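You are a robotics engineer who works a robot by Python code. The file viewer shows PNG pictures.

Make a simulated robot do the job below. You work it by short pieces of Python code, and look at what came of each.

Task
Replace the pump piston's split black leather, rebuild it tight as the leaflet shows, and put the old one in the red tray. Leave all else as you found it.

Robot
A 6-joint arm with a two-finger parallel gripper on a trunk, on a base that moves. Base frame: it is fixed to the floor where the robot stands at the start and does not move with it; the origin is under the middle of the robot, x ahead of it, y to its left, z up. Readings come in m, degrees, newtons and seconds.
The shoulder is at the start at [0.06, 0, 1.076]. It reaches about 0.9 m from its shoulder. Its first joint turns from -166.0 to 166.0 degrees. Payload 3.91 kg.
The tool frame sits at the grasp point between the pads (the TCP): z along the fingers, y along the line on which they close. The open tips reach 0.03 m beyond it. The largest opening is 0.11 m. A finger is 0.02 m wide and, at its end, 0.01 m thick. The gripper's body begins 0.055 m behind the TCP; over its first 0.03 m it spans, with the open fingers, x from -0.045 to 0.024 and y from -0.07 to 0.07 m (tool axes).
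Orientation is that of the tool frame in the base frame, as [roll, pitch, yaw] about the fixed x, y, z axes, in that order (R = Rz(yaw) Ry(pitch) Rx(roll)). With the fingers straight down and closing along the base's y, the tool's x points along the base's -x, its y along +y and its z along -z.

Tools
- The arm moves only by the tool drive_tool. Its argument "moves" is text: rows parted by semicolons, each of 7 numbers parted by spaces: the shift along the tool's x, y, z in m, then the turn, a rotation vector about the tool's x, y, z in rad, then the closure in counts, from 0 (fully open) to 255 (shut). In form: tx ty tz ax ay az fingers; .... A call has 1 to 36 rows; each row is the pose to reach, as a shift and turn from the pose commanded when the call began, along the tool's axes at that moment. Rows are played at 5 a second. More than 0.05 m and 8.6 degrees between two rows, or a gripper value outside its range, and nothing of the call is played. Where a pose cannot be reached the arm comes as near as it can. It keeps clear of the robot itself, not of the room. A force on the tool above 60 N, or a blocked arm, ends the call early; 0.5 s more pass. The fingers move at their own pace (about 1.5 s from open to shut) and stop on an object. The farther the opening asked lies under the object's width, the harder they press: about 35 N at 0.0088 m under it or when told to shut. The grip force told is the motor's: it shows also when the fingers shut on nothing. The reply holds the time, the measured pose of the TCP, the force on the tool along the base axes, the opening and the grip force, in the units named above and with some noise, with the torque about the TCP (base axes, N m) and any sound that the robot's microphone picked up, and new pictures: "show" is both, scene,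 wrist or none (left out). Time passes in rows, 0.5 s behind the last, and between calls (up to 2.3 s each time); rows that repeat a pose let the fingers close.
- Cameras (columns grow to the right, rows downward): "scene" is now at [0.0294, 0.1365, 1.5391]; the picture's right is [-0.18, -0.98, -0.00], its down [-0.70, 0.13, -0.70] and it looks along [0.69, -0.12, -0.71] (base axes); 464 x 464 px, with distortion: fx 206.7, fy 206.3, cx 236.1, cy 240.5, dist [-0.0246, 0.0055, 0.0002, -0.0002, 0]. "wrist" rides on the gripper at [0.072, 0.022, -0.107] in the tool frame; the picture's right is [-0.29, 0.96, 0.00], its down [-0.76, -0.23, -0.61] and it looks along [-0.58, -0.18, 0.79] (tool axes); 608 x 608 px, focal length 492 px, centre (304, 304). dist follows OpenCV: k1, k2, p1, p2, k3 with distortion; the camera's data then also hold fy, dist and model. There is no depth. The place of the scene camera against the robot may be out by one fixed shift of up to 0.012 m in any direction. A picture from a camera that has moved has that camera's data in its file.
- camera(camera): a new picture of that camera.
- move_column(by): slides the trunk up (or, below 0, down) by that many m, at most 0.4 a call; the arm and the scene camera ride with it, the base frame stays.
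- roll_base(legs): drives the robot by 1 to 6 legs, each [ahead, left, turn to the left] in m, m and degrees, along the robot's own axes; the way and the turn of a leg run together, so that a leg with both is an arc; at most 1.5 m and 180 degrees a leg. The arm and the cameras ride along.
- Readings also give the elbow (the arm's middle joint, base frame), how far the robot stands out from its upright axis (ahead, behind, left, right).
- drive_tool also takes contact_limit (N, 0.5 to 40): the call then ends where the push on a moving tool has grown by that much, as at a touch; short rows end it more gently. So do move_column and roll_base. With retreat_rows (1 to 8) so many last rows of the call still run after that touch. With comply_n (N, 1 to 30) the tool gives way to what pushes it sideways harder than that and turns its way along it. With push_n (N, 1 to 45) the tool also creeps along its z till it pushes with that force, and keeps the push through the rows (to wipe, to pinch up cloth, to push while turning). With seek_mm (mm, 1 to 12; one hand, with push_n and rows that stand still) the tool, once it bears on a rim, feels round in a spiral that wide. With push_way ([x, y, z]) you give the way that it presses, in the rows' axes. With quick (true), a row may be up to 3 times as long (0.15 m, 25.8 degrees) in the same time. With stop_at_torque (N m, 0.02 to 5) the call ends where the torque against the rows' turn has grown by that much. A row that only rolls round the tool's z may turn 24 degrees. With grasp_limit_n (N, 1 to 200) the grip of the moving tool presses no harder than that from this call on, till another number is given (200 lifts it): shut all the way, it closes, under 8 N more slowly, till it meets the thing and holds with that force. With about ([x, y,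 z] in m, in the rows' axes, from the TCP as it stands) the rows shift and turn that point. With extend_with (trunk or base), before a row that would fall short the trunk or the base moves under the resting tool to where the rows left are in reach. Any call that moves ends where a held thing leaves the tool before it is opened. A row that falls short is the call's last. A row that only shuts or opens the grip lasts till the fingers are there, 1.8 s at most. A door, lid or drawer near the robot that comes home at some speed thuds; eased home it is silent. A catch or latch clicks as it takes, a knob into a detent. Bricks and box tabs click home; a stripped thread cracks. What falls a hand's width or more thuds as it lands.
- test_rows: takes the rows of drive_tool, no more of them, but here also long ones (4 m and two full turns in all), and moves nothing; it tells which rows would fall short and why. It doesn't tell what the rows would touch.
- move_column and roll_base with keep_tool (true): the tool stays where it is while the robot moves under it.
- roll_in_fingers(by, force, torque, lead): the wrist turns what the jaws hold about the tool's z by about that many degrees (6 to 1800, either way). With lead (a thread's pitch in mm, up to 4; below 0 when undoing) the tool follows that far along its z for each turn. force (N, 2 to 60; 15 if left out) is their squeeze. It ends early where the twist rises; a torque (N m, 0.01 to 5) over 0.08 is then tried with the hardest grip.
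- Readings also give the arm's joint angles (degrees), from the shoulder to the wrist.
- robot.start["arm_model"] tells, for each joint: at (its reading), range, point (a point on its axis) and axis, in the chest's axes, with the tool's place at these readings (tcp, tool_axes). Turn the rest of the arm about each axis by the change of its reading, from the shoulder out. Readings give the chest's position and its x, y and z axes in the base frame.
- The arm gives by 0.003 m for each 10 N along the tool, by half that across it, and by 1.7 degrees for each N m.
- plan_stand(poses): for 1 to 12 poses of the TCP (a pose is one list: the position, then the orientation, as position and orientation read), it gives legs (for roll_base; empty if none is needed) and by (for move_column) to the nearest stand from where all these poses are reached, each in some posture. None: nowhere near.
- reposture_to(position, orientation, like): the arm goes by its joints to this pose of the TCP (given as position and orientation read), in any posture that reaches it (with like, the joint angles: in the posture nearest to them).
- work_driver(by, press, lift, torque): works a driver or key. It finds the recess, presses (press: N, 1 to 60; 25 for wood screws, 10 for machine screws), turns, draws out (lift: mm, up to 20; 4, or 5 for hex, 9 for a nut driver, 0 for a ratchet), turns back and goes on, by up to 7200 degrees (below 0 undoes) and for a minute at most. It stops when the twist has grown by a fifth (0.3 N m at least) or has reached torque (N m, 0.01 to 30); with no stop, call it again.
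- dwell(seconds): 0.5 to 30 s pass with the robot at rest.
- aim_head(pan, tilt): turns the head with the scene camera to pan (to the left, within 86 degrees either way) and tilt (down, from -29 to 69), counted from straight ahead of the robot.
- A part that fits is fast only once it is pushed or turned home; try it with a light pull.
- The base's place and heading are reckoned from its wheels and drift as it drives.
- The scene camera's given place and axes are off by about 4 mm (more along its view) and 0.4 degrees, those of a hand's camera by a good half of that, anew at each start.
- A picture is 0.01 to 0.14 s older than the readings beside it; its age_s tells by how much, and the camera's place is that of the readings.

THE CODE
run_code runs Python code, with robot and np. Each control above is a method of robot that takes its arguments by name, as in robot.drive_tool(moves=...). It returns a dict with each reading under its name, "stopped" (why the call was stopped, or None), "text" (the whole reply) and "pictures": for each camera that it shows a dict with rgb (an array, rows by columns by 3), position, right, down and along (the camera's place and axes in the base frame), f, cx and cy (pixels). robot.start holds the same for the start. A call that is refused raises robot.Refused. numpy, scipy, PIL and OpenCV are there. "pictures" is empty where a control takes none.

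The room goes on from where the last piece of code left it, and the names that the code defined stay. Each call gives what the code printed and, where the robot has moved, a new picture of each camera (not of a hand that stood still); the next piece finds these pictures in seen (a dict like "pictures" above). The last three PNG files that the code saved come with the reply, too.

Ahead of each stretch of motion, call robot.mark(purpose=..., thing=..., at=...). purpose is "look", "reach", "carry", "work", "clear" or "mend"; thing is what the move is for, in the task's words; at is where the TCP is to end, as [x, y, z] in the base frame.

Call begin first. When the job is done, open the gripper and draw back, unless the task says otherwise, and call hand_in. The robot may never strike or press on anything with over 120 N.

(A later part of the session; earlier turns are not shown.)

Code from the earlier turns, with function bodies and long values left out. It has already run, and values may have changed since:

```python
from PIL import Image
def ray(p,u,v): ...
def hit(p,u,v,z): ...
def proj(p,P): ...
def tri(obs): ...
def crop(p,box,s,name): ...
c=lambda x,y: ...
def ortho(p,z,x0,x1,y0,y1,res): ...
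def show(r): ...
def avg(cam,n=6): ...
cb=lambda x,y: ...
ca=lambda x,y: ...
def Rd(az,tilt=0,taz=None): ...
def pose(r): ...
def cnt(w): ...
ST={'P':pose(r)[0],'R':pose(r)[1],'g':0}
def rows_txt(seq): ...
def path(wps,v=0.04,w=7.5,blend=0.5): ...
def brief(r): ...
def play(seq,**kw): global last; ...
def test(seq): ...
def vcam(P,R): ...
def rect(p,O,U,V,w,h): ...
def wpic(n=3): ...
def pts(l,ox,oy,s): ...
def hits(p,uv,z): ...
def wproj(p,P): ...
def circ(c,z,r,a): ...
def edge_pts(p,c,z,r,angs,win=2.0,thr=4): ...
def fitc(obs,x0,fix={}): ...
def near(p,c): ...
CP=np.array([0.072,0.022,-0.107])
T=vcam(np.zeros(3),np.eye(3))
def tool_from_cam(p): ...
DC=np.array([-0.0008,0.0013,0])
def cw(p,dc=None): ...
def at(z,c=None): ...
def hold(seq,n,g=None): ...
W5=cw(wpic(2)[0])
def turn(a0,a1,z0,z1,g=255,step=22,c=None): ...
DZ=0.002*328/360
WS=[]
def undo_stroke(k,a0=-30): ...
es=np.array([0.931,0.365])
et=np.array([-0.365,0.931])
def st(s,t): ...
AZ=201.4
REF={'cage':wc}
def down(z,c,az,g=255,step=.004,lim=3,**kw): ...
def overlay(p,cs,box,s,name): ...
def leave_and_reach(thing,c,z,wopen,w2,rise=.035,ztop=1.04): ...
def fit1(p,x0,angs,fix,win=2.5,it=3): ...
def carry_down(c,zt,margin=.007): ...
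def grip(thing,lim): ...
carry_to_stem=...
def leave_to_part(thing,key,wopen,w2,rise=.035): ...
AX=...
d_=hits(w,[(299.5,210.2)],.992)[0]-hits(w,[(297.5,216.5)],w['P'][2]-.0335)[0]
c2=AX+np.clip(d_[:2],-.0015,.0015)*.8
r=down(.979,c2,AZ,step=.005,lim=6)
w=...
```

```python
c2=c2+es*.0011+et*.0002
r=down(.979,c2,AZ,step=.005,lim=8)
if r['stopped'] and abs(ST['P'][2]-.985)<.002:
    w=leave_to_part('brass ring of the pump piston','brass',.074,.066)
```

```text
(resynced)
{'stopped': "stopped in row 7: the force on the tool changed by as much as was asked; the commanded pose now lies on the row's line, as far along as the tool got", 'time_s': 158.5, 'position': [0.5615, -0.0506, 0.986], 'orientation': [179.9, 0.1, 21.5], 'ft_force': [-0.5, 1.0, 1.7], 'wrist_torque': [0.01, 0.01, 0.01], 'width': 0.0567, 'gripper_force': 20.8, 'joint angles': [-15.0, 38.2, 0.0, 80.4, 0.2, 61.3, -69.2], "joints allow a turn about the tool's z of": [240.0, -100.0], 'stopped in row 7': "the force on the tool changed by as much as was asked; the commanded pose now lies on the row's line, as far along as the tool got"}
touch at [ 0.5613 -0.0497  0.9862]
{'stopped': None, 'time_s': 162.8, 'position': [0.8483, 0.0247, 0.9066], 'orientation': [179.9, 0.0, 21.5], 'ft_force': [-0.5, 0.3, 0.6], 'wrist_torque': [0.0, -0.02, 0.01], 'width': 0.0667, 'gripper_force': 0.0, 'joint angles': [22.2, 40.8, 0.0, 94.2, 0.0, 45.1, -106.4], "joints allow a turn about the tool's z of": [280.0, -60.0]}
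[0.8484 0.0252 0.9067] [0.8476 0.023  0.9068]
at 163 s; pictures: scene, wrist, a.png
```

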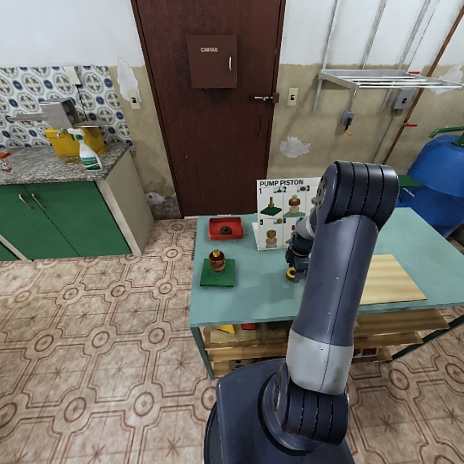

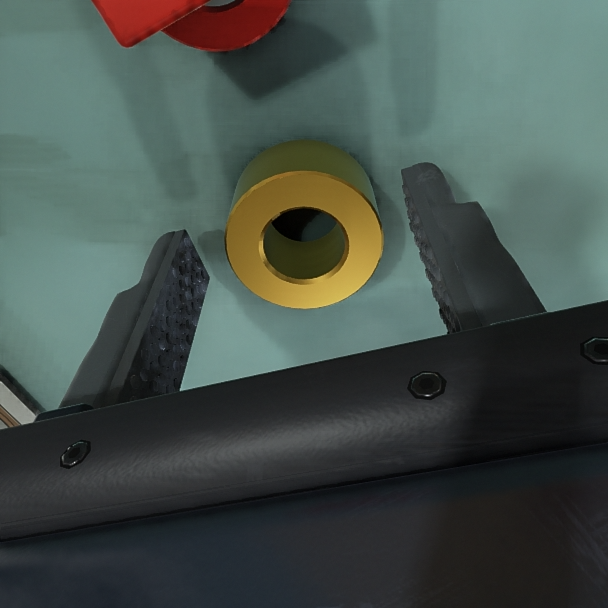

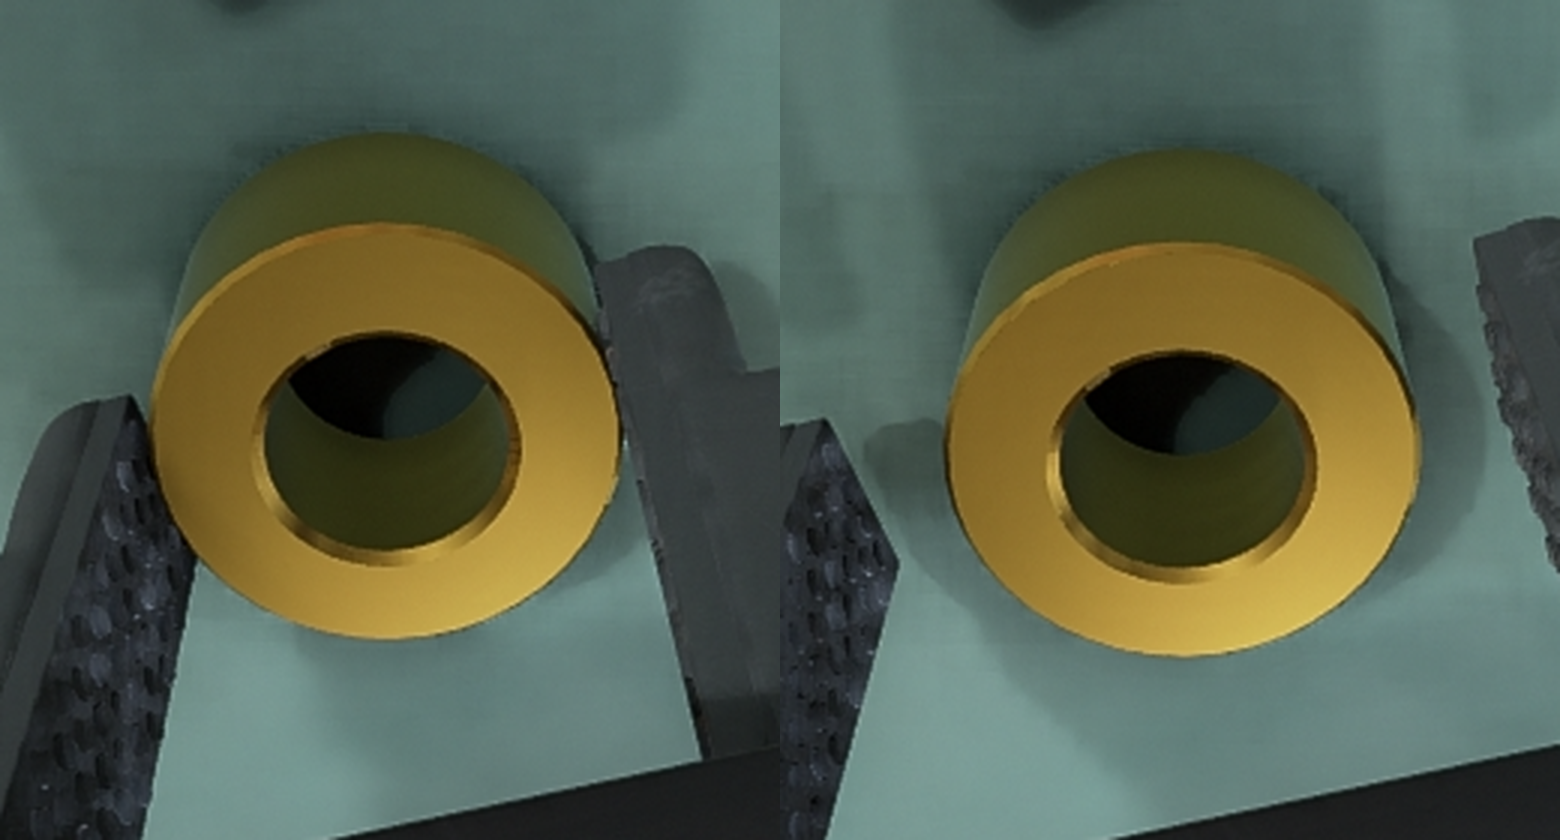

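```python
r=grip('brass ring of the pump piston',200)
if .045<r['width']<.051:
    AX=np.array([0.5628,-0.0494])
    w=carry_to_stem('brass ring of the pump piston',1.046,1.0)
    Image.fromarray(np.hstack([Image.fromarray(q['rgb']).crop((170,40,430,330)).resize((780,870),Image.LANCZOS) for q in(REF['brass_up'],w)])).save('a.png')
```

```text
{'stopped': None, 'time_s': 164.3, 'position': [0.8489, 0.0255, 0.9058], 'orientation': [179.8, 0.0, 21.5], 'ft_force': [0.9, 0.9, 0.2], 'mean force': [0.01, 0.0, 0.05], 'wrist_torque': [0.03, 0.0, 0.0], 'width': 0.0472, 'gripper_force': 35.2, 'joint angles': [22.2, 40.9, 0.0, 94.0, 0.0, 45.3, -106.3], "joints allow a turn about the tool's z of": [280.0, -60.0]}
{'stopped': None, 'time_s': 168.0, 'position': [0.5624, -0.0487, 1.0465], 'orientation': [179.8, 0.0, 21.5], 'ft_force': [-0.5, -0.3, -3.8], 'wrist_torque': [0.0, -0.03, 0.0], 'width': 0.0472, 'gripper_force': 34.3, 'joint angles': [-15.0, 33.7, 0.0, 76.2, 0.1, 70.3, -69.2], "joints allow a turn about the tool's z of": [240.0, -100.0]}
[ 0.5623 -0.0496  1.0466]
at 168 s; pictures: scene, wrist, a.png
```

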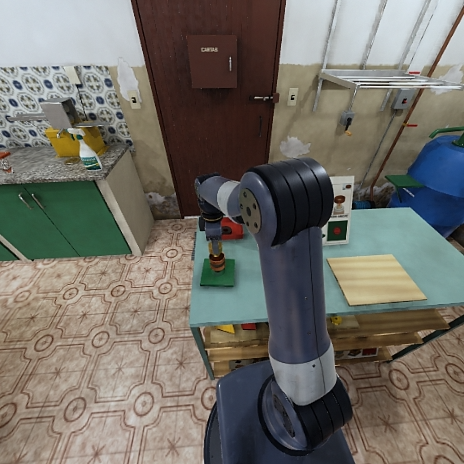

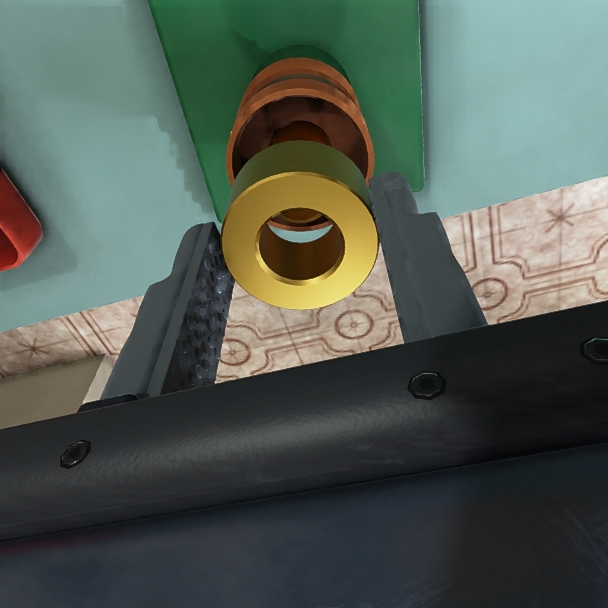

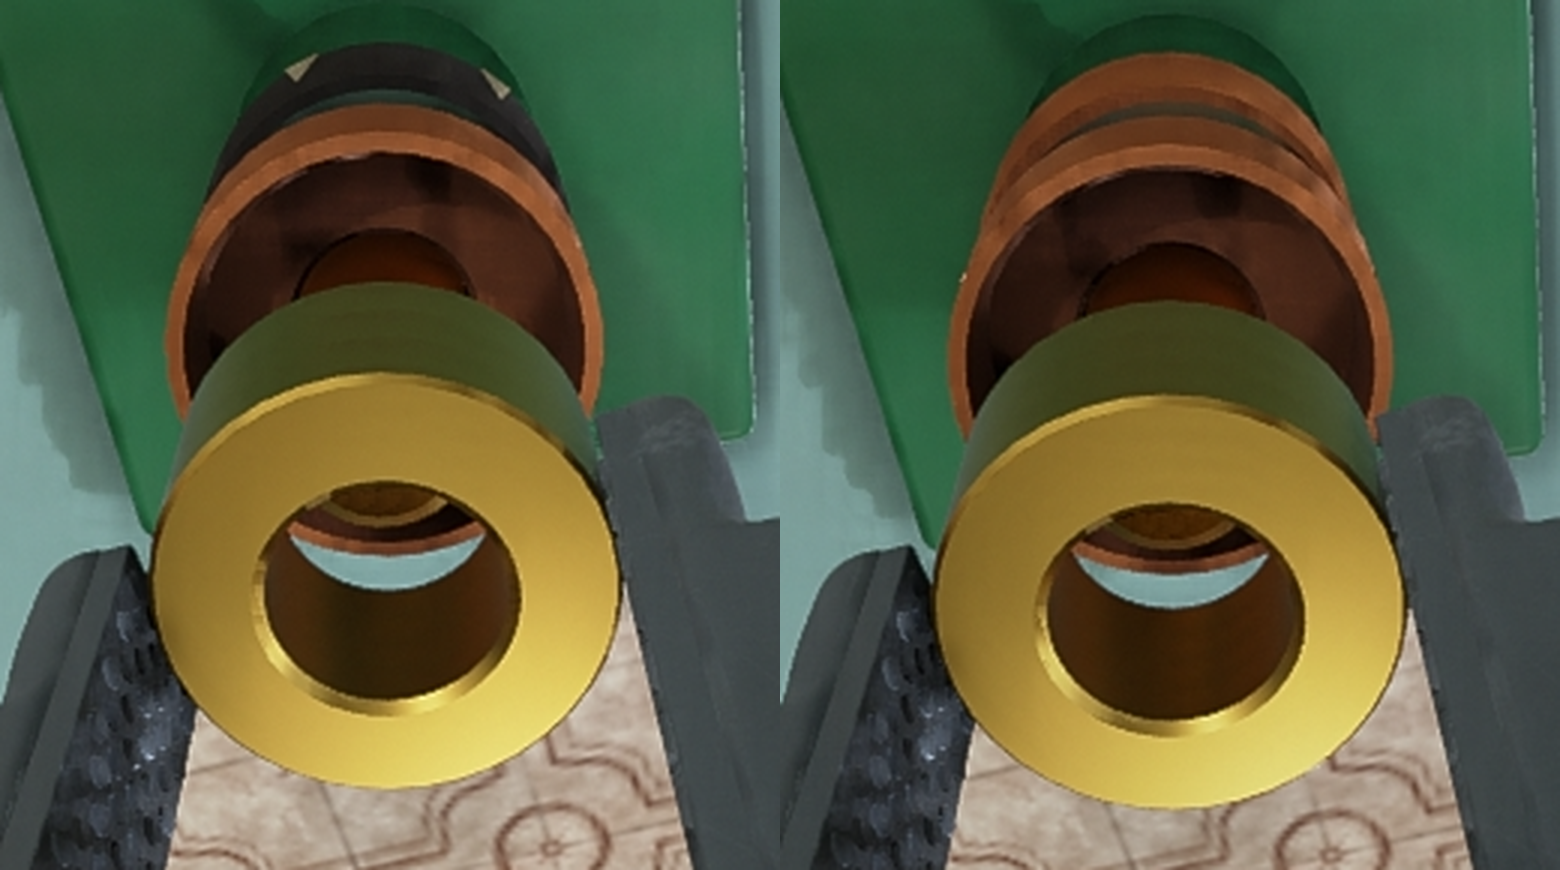

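```python
c2=AX+es*.001
r=down(.993,c2,AZ,step=.005,lim=10); Wseat=cw(r['pictures']['wrist'])
Image.fromarray(np.hstack([Image.fromarray(q['rgb']).crop((170,40,430,330)).resize((780,870),Image.LANCZOS) for q in(REF['brass0'],Wseat)])).save('b.png')
if r['stopped'] and abs(ST['P'][2]-1.0002)<.002:
    w=leave_to_part('red cage of the pump piston','cage',.064,.064,rise=.028)
```

```text
(resynced)
{'stopped': "stopped in row 11: the force on the tool changed by as much as was asked; the commanded pose now lies on the row's line, as far along as the tool got", 'time_s': 171.0, 'position': [0.5647, -0.0487, 1.0003], 'orientation': [179.9, 0.0, 21.5], 'ft_force': [-0.3, 0.8, -0.8], 'wrist_torque': [0.01, 0.02, -0.02], 'width': 0.0472, 'gripper_force': 35.1, 'joint angles': [-14.7, 36.9, 0.0, 79.9, 0.2, 63.2, -69.4], "joints allow a turn about the tool's z of": [240.0, -100.0], 'stopped in row 11': "the force on the tool changed by as much as was asked; the commanded pose now lies on the row's line, as far along as the tool got"}
touch at [ 0.5637 -0.049   1.0003]
{'stopped': None, 'time_s': 175.7, 'position': [0.9167, 0.0515, 0.894], 'orientation': [179.9, 0.0, 21.4], 'ft_force': [-0.1, -0.1, 0.0], 'wrist_torque': [0.0, 0.02, -0.01], 'width': 0.064, 'gripper_force': 0.1, 'joint angles': [31.0, 45.1, 0.0, 88.8, -0.1, 46.3, -115.0], "joints allow a turn about the tool's z of": [280.0, -50.0]}
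[0.9167 0.0517 0.8934] [0.9175 0.0504 0.8947]
at 176 s; pictures: scene, wrist, b.png, a.png
```

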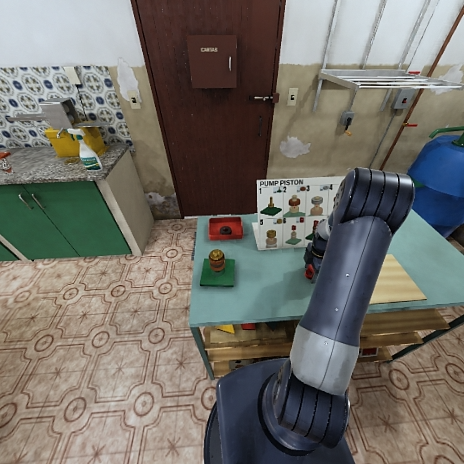

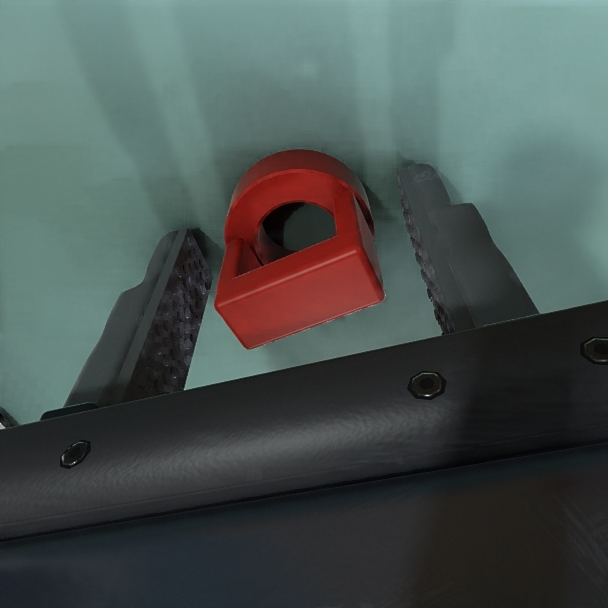

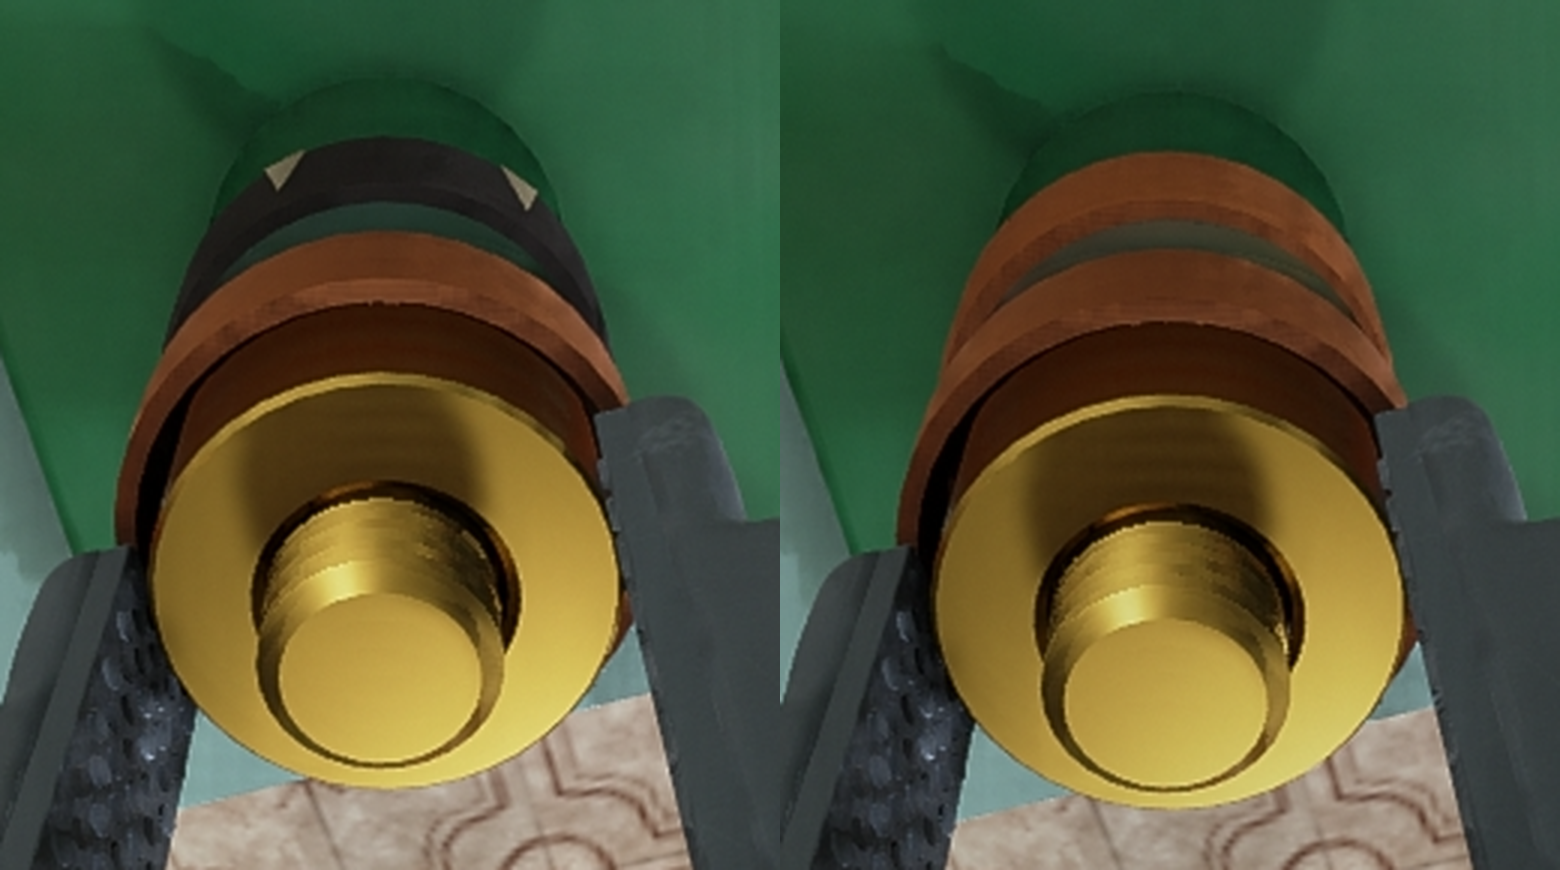

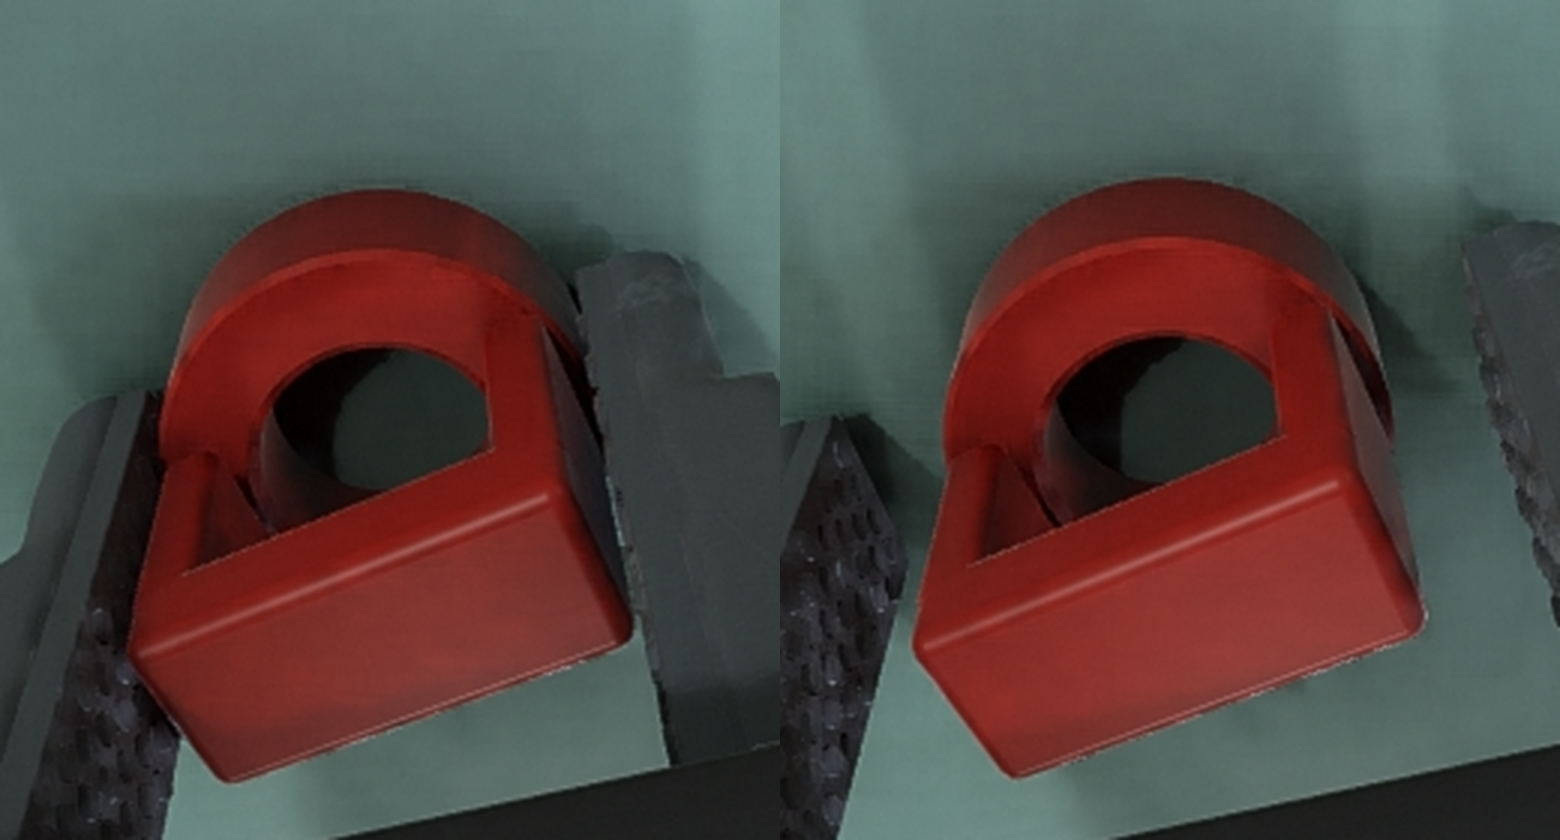

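```python
Tc=dict(T); Tc['position']=CP+DC
A=hits(Tc,pts([(131,655),(552,492),(633,637),(227,783)],170,90,3),-.010)
B=hits(Tc,pts([(133,645),(560,480),(647,628),(236,778)],170,90,3),-.0115)
d_=(B-A).mean(0); print(A.mean(0),B.mean(0),B-A)
dw=ST['R']@np.array([d_[0],d_[1],0]); P=ST['P']+dw+[0,0,.0008]
robot.mark(purpose='reach',thing='red cage of the pump piston',at=P.tolist())
r=play([(P,Rd(AZ),cnt(.055)),(P,Rd(AZ),255)],show='wrist')
if .041<r['width']<.045:
    AX=np.array([0.5624,-0.0500]); P0=ST['P'].copy(); u=AX-P0[:2]; u/=np.linalg.norm(u)
    robot.mark(purpose='carry',thing='red cage of the pump piston',at=at(1.023).tolist())
    seq=path([(P0+[0,0,.04],Rd(AZ+5),255,.025),(at(1.045,AX-u*.08),Rd(280),255),(at(1.04),Rd(298),255,.03),(at(1.032),Rd(298),255,.012)],w=8.2)
    r=play(hold(seq,1),show='wrist'); w=cw(r['pictures']['wrist']); print(w['P'])
    Image.fromarray(np.hstack([Image.fromarray(q['rgb']).crop((200,40,400,360)).resize((600,960),Image.LANCZOS) for q in(WS[2],WS[3],w)])).save('a.png')
```

```text
[ 0.0003 -0.0003 -0.01  ] [ 0.002   0.001  -0.0115] [[ 0.0019  0.0012 -0.0015]
 [ 0.0018  0.0009 -0.0015]
 [ 0.0017  0.0013 -0.0015]
 [ 0.0016  0.0016 -0.0015]]
{'stopped': None, 'time_s': 177.0, 'position': [0.9187, 0.0518, 0.8933], 'orientation': [180.0, 0.1, 21.5], 'ft_force': [-0.2, -0.8, 0.7], 'wrist_torque': [0.01, -0.02, 0.0], 'width': 0.0431, 'gripper_force': 34.9, 'joint angles': [31.4, 44.9, 0.0, 89.1, 0.1, 46.1, -115.6], "joints allow a turn about the tool's z of": [280.0, -50.0]}
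{'stopped': None, 'time_s': 181.2, 'position': [0.5621, -0.0484, 1.03], 'orientation': [180.0, 0.4, 117.9], 'ft_force': [0.2, -0.2, -0.8], 'wrist_torque': [0.04, 0.03, -0.05], 'width': 0.0431, 'gripper_force': 34.7, 'joint angles': [-15.1, 35.0, 0.0, 77.4, 0.0, 67.9, -165.4], "joints allow a turn about the tool's z of": [330.0, 0.0]}
[ 0.5605 -0.0499  1.0291]
at 181 s; pictures: scene, wrist, a.png
```

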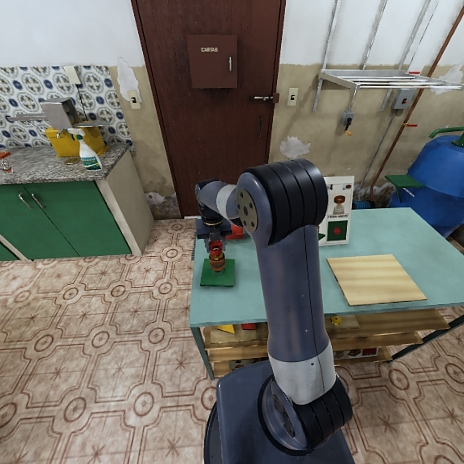

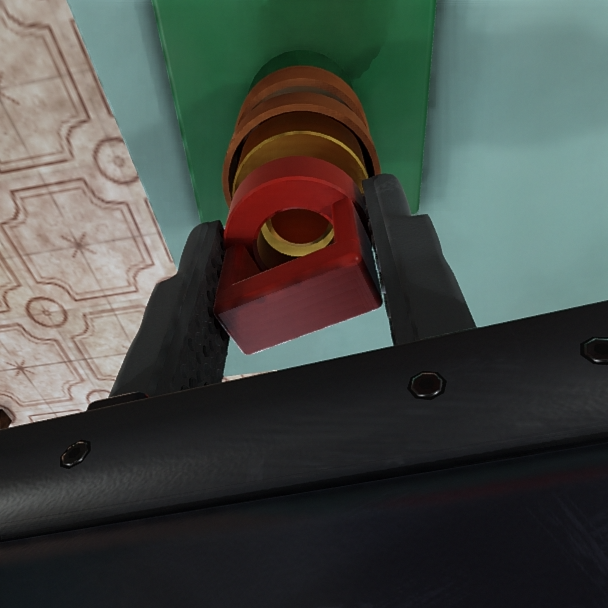

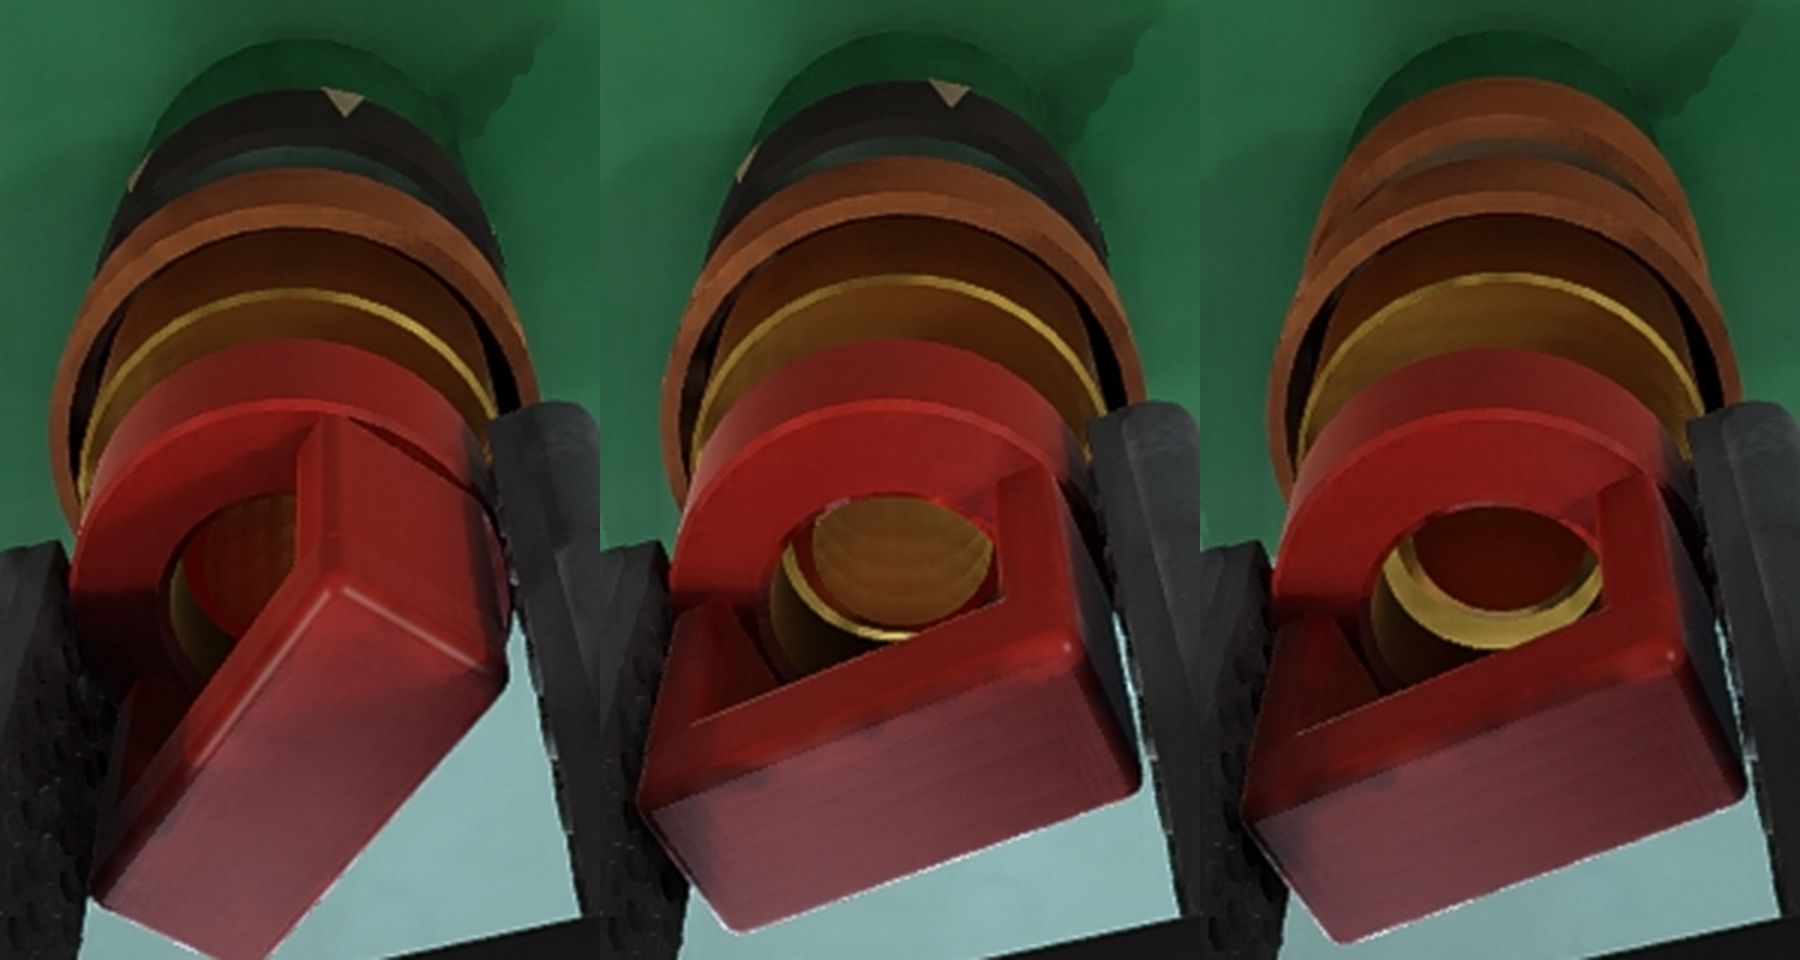

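```python
c2=AX+(w['right']*.0007)[:2]; print(c2)
r=down(1.016,c2,298,step=.003,lim=4); w=cw(r['pictures']['wrist']); print(w['P'])
Image.fromarray(np.hstack([Image.fromarray(q['rgb']).crop((200,40,400,360)).resize((600,960),Image.LANCZOS) for q in(WS[2],WS[3],w)])).save('a.png')
```

```text
[ 0.5631 -0.0499]
(resynced)
{'stopped': "stopped in row 5: the force on the tool changed by as much as was asked; the commanded pose now lies on the row's line, as far along as the tool got", 'time_s': 182.7, 'position': [0.5617, -0.0491, 1.0233], 'orientation': [-180.0, 0.1, 117.8], 'ft_force': [-0.9, -0.1, -3.1], 'wrist_torque': [0.04, 0.02, 0.0], 'width': 0.0431, 'gripper_force': 34.9, 'joint angles': [-15.0, 35.2, 0.0, 78.2, 0.1, 66.6, -165.5], "joints allow a turn about the tool's z of": [330.0, 0.0], 'stopped in row 5': "the force on the tool changed by as much as was asked; the commanded pose now lies on the row's line, as far along as the tool got"}
touch at [ 0.5631 -0.0499  1.0236]
[ 0.5611 -0.0497  1.0239]
at 183 s; pictures: scene, wrist, a.png
```

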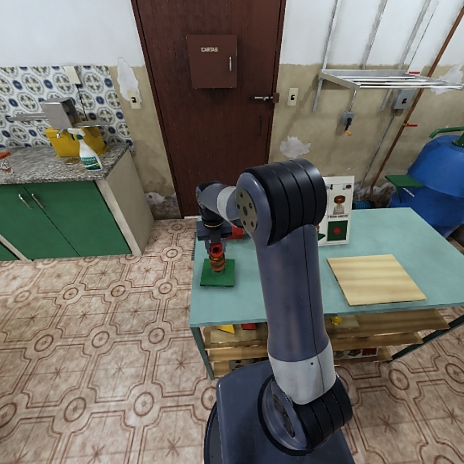

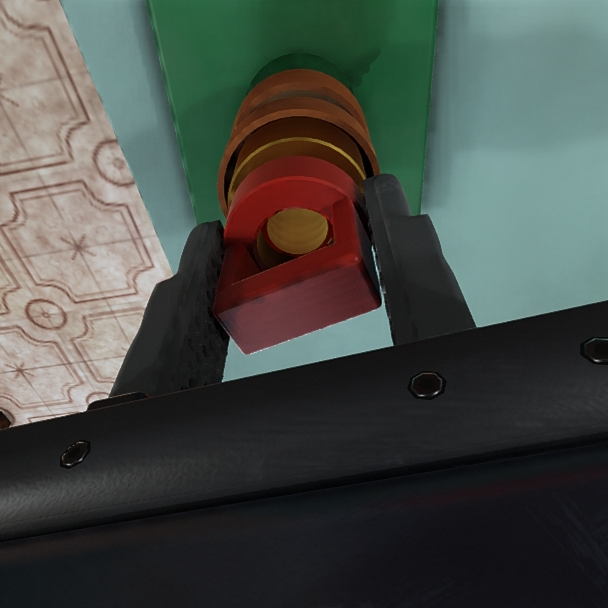

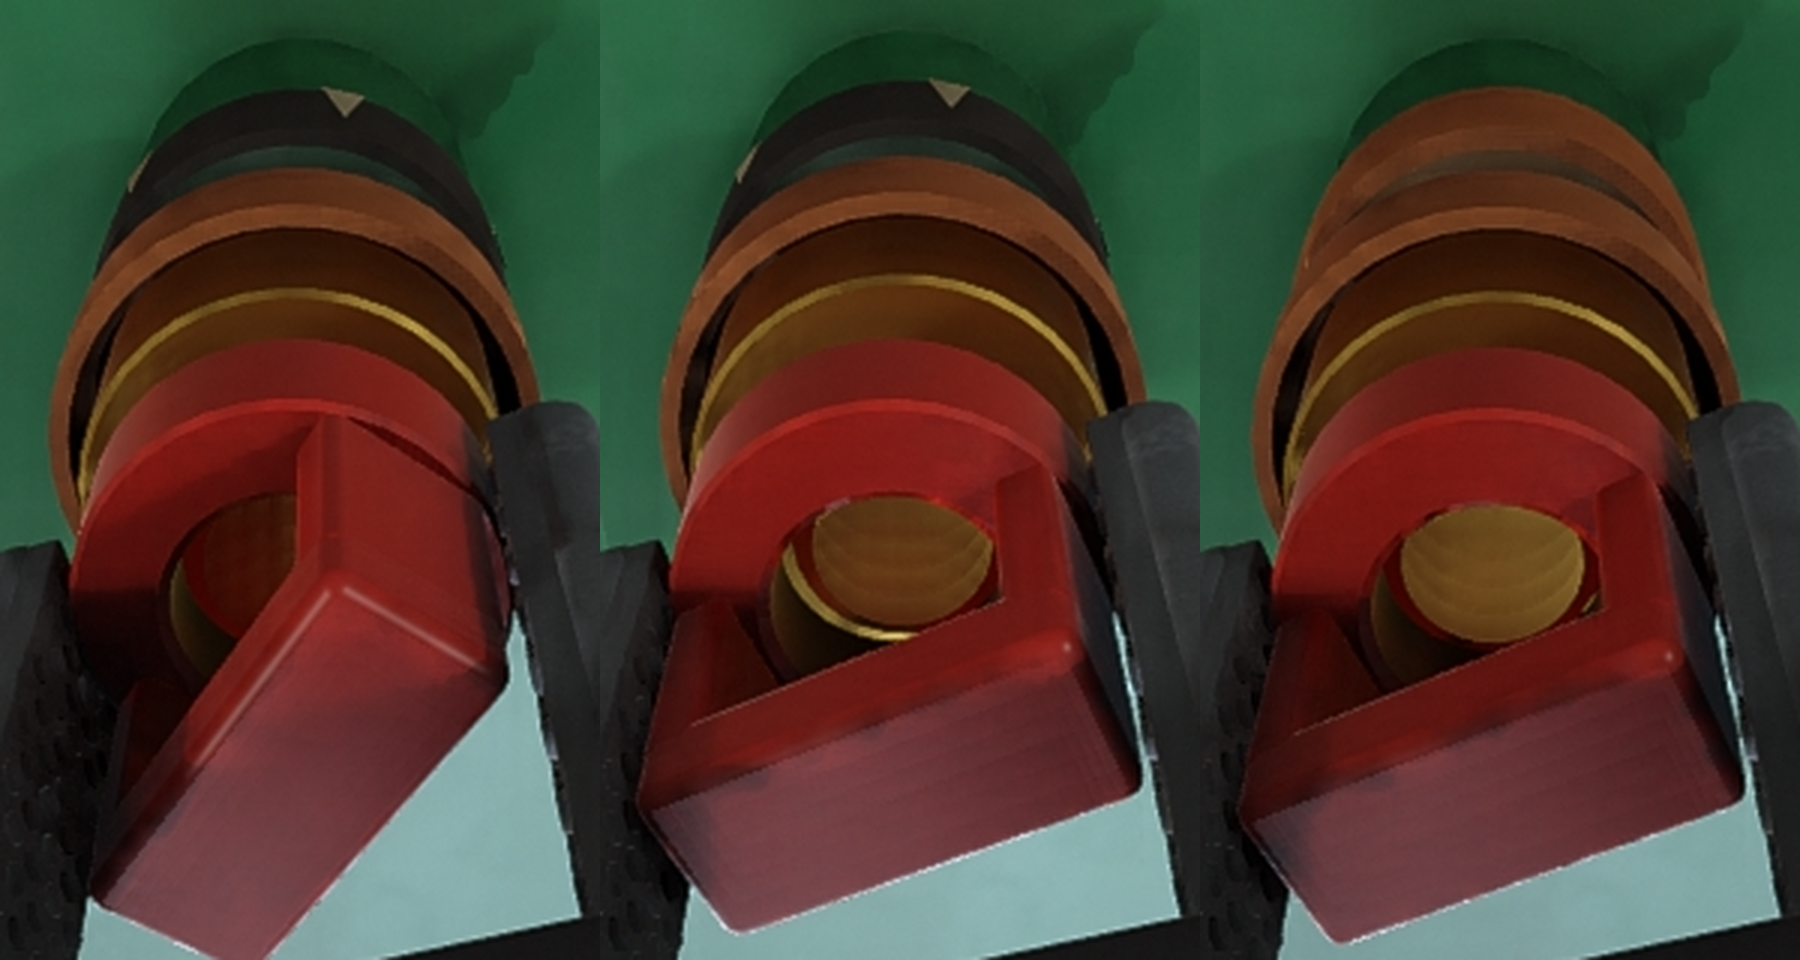

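```python
AX=np.array([0.5627,-0.0499]); z0=ST['P'][2]-.0026
robot.mark(purpose='work',thing='red cage of the pump piston',at=at(z0-DZ).tolist())
r=play([(at(z0),Rd(298),255)]+turn(298,-30,z0,z0-DZ,step=20),stop_at_torque=.4,show='wrist'); w=cw(r['pictures']['wrist']); print(w['P'],ST['P'])
crop(w,(200,40,400,360),3,'a.png')
```

```text
{'stopped': None, 'time_s': 186.9, 'position': [0.5611, -0.0484, 1.0211], 'orientation': [-180.0, -0.1, 149.7], 'ft_force': [-3.3, 0.6, 1.3], 'wrist_torque': [0.0, -0.02, 0.05], 'width': 0.0431, 'gripper_force': 34.9, 'joint angles': [-15.0, 35.5, 0.0, 78.4, 0.1, 66.1, 162.5], "joints allow a turn about the tool's z of": [10.0, -330.0]}
[ 0.5625 -0.0503  1.0204] [ 0.5627 -0.0499  1.0192]
at 187 s; pictures: scene, wrist, a.png
```

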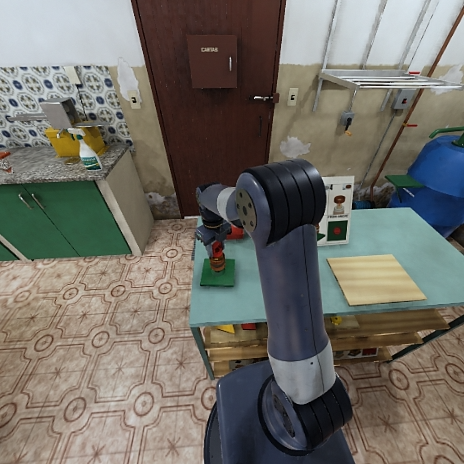

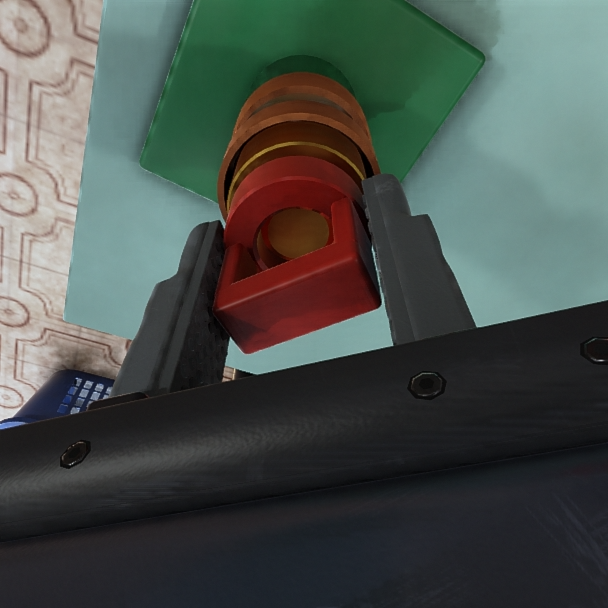

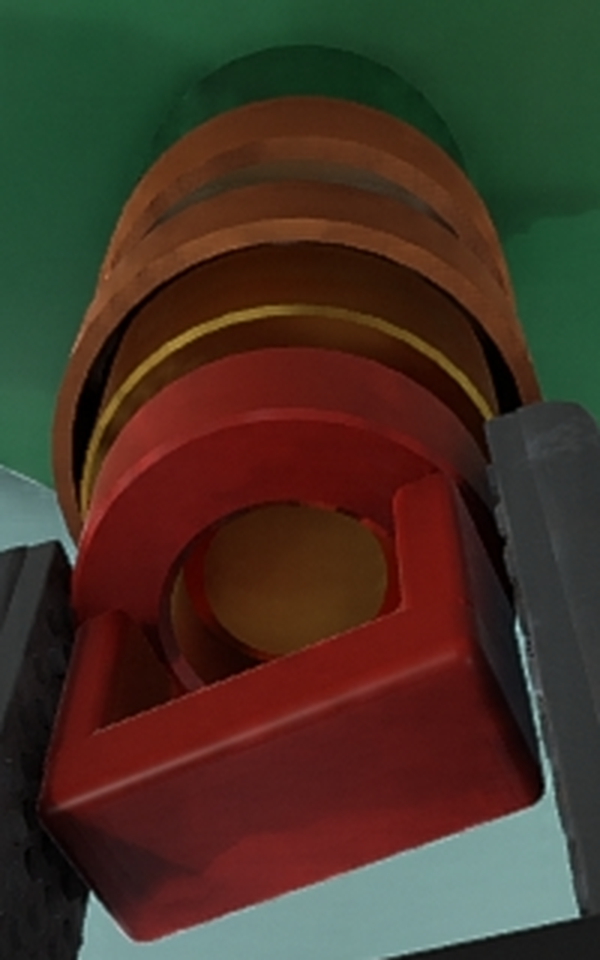

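```python
AX=np.array([0.5624,-0.0499]); TS=[]
def rewind(a0,a1,z):
    go=cnt(.054)
    seq=[(ST['P'],ST['R'],go)]+turn(a0,a1,ST['P'][2],z,go,step=23.6); return play(hold(seq,1,255))
def tighten(z,a0=298,a1=-30,tq=.4,step=23.6):
    r=play(turn(a0,a1,z,z-.002*(a0-a1)/360,step=step),stop_at_torque=tq,show='wrist'); TS.append(cw(r['pictures']['wrist'])); print(TS[-1]['P'],ST['P']); return r
z=1.0212
for k in range(2):
    robot.mark(purpose='work',thing='red cage of the pump piston',at=at(z-DZ).tolist())
    r=rewind(-30,298,z)
    if not .041<r['width']<.045 or r['stopped']: break
    r=tighten(z); z-=DZ
    if r['stopped'] or abs(r['ft_force'][2])>4: break
Image.fromarray(np.hstack([Image.fromarray(q['rgb']).crop((200,40,400,360)).resize((600,960),Image.LANCZOS) for q in(W5,TS[-1])])).save('a.png')
```

```text
{'stopped': None, 'time_s': 192.6, 'position': [0.5612, -0.0496, 1.0202], 'orientation': [180.0, 0.1, 117.9], 'ft_force': [-1.1, 1.1, -1.0], 'wrist_torque': [-0.01, 0.02, -0.03], 'width': 0.0431, 'gripper_force': 35.1, 'joint angles': [-15.1, 35.2, 0.0, 78.6, 0.0, 66.1, -165.6], "joints allow a turn about the tool's z of": [330.0, 0.0]}
{'stopped': None, 'time_s': 196.0, 'position': [0.5618, -0.0491, 1.0193], 'orientation': [180.0, 0.2, 149.9], 'ft_force': [-1.0, 0.8, 0.4], 'wrist_torque': [0.04, 0.05, 0.03], 'width': 0.0431, 'gripper_force': 34.4, 'joint angles': [-15.0, 35.4, 0.0, 78.7, 0.0, 65.9, 162.5], "joints allow a turn about the tool's z of": [10.0, -330.0]}
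[ 0.5621 -0.0515  1.0194] [ 0.5624 -0.0499  1.0194]
{'stopped': None, 'time_s': 200.8, 'position': [0.5629, -0.0493, 1.0194], 'orientation': [179.9, 0.1, 118.4], 'ft_force': [0.2, -2.5, 0.8], 'wrist_torque': [-0.04, 0.05, -0.01], 'width': 0.0433, 'gripper_force': 35.2, 'joint angles': [-15.1, 35.4, 0.0, 78.5, 0.0, 66.1, -165.8], "joints allow a turn about the tool's z of": [330.0, 0.0]}
{'stopped': None, 'time_s': 204.2, 'position': [0.5621, -0.0497, 1.018], 'orientation': [179.9, 0.0, 150.1], 'ft_force': [0.4, -2.2, 0.3], 'wrist_torque': [0.08, 0.07, 0.03], 'width': 0.0433, 'gripper_force': 34.4, 'joint angles': [-15.0, 35.5, 0.0, 78.7, 0.0, 65.7, 162.4], "joints allow a turn about the tool's z of": [10.0, -330.0]}
[ 0.5622 -0.0511  1.0178] [ 0.5624 -0.0499  1.0176]
at 204 s; pictures: scene, wrist, a.png
```

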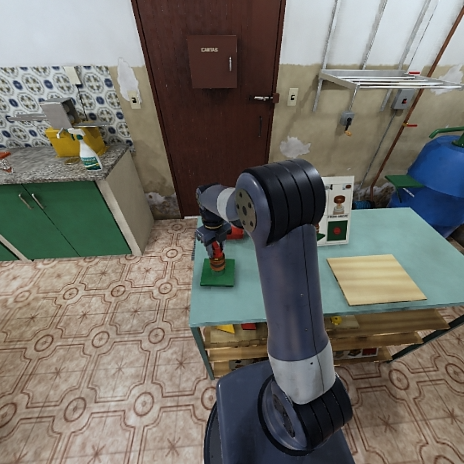

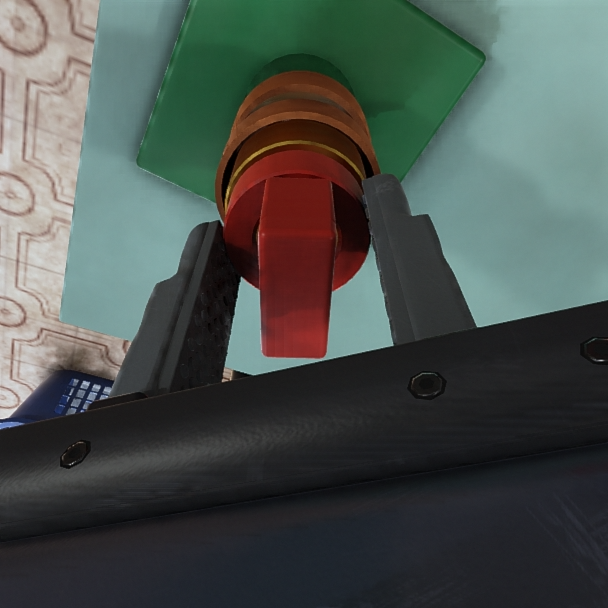

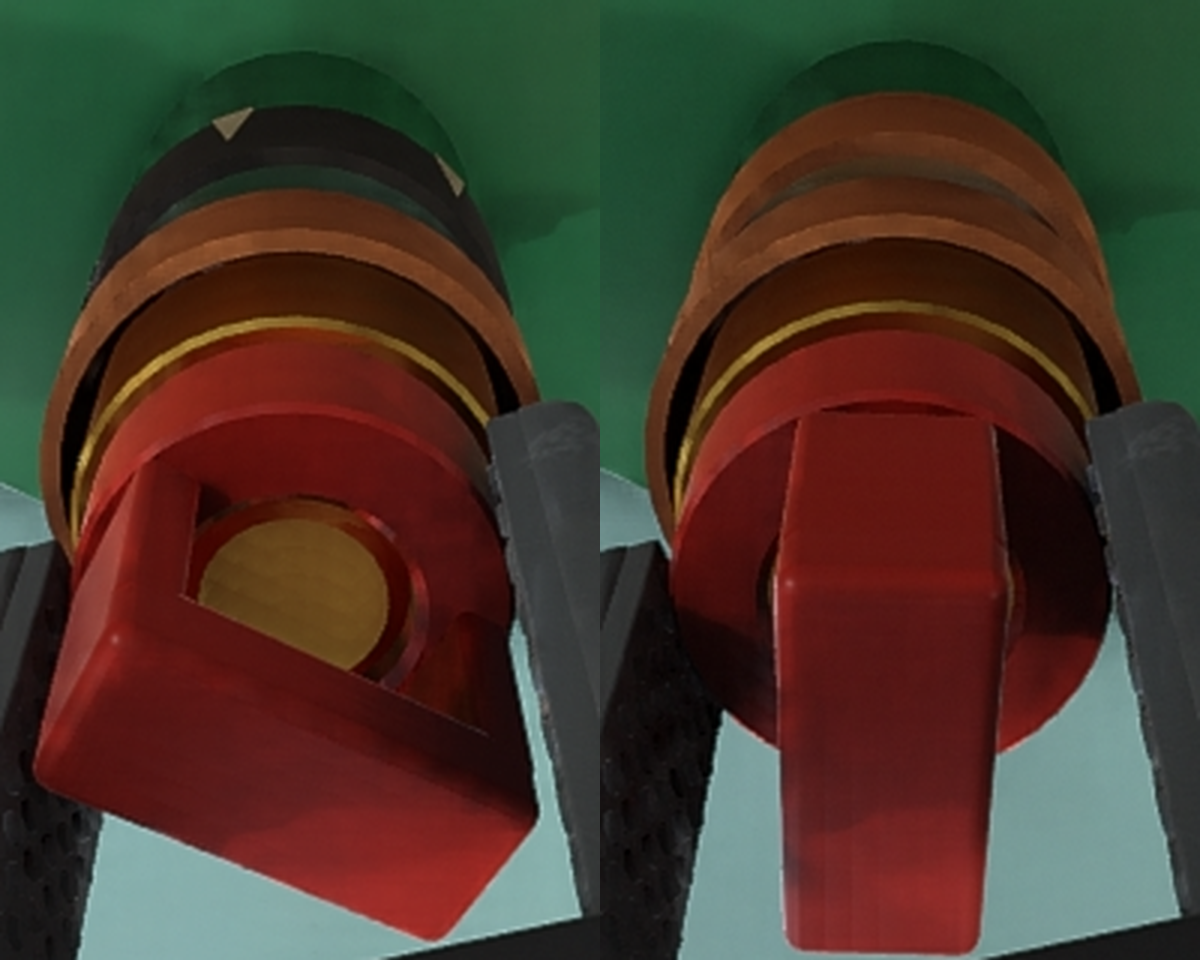

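```python
AX=np.array([0.5624,-0.0501])
robot.mark(purpose='work',thing='red cage of the pump piston',at=at(z-DZ).tolist())
r=rewind(-30,301,z)
r=tighten(z,301,-35); z-=.002*336/360
if not r['stopped'] and abs(r['wrist_torque'][2])<.15:
    robot.mark(purpose='work',thing='red cage of the pump piston',at=at(z-DZ).tolist())
    r=rewind(-35,301,z)
Image.fromarray(np.hstack([Image.fromarray(q['rgb']).crop((200,40,400,360)).resize((600,960),Image.LANCZOS) for q in(W5,TS[-1])])).save('a.png')
```

```text
{'stopped': None, 'time_s': 209.2, 'position': [0.5619, -0.0501, 1.0179], 'orientation': [179.9, 0.1, 121.0], 'ft_force': [-1.4, 1.8, 1.3], 'wrist_torque': [-0.05, 0.0, 0.01], 'width': 0.0432, 'gripper_force': 34.6, 'joint angles': [-15.1, 35.5, 0.0, 78.8, 0.0, 65.8, -168.5], "joints allow a turn about the tool's z of": [340.0, 0.0]}
{'stopped': None, 'time_s': 212.8, 'position': [0.5616, -0.0496, 1.0168], 'orientation': [179.9, -0.1, 145.2], 'ft_force': [-1.0, 1.4, 2.1], 'wrist_torque': [0.23, -0.18, 0.06], 'width': 0.0432, 'gripper_force': 35.4, 'joint angles': [-15.0, 35.6, 0.0, 79.0, 0.0, 65.3, 167.3], "joints allow a turn about the tool's z of": [0.0, -340.0]}
[ 0.5624 -0.0515  1.0165] [ 0.5624 -0.0501  1.0157]
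{'stopped': None, 'time_s': 217.8, 'position': [0.5629, -0.0496, 1.0162], 'orientation': [179.8, 0.3, 121.1], 'ft_force': [0.3, -1.5, 0.7], 'wrist_torque': [0.11, -0.07, -0.04], 'width': 0.0431, 'gripper_force': 35.1, 'joint angles': [-15.1, 35.7, 0.0, 78.8, 0.0, 65.7, -168.6], "joints allow a turn about the tool's z of": [340.0, 0.0]}
at 218 s; pictures: scene, wrist, a.png
```

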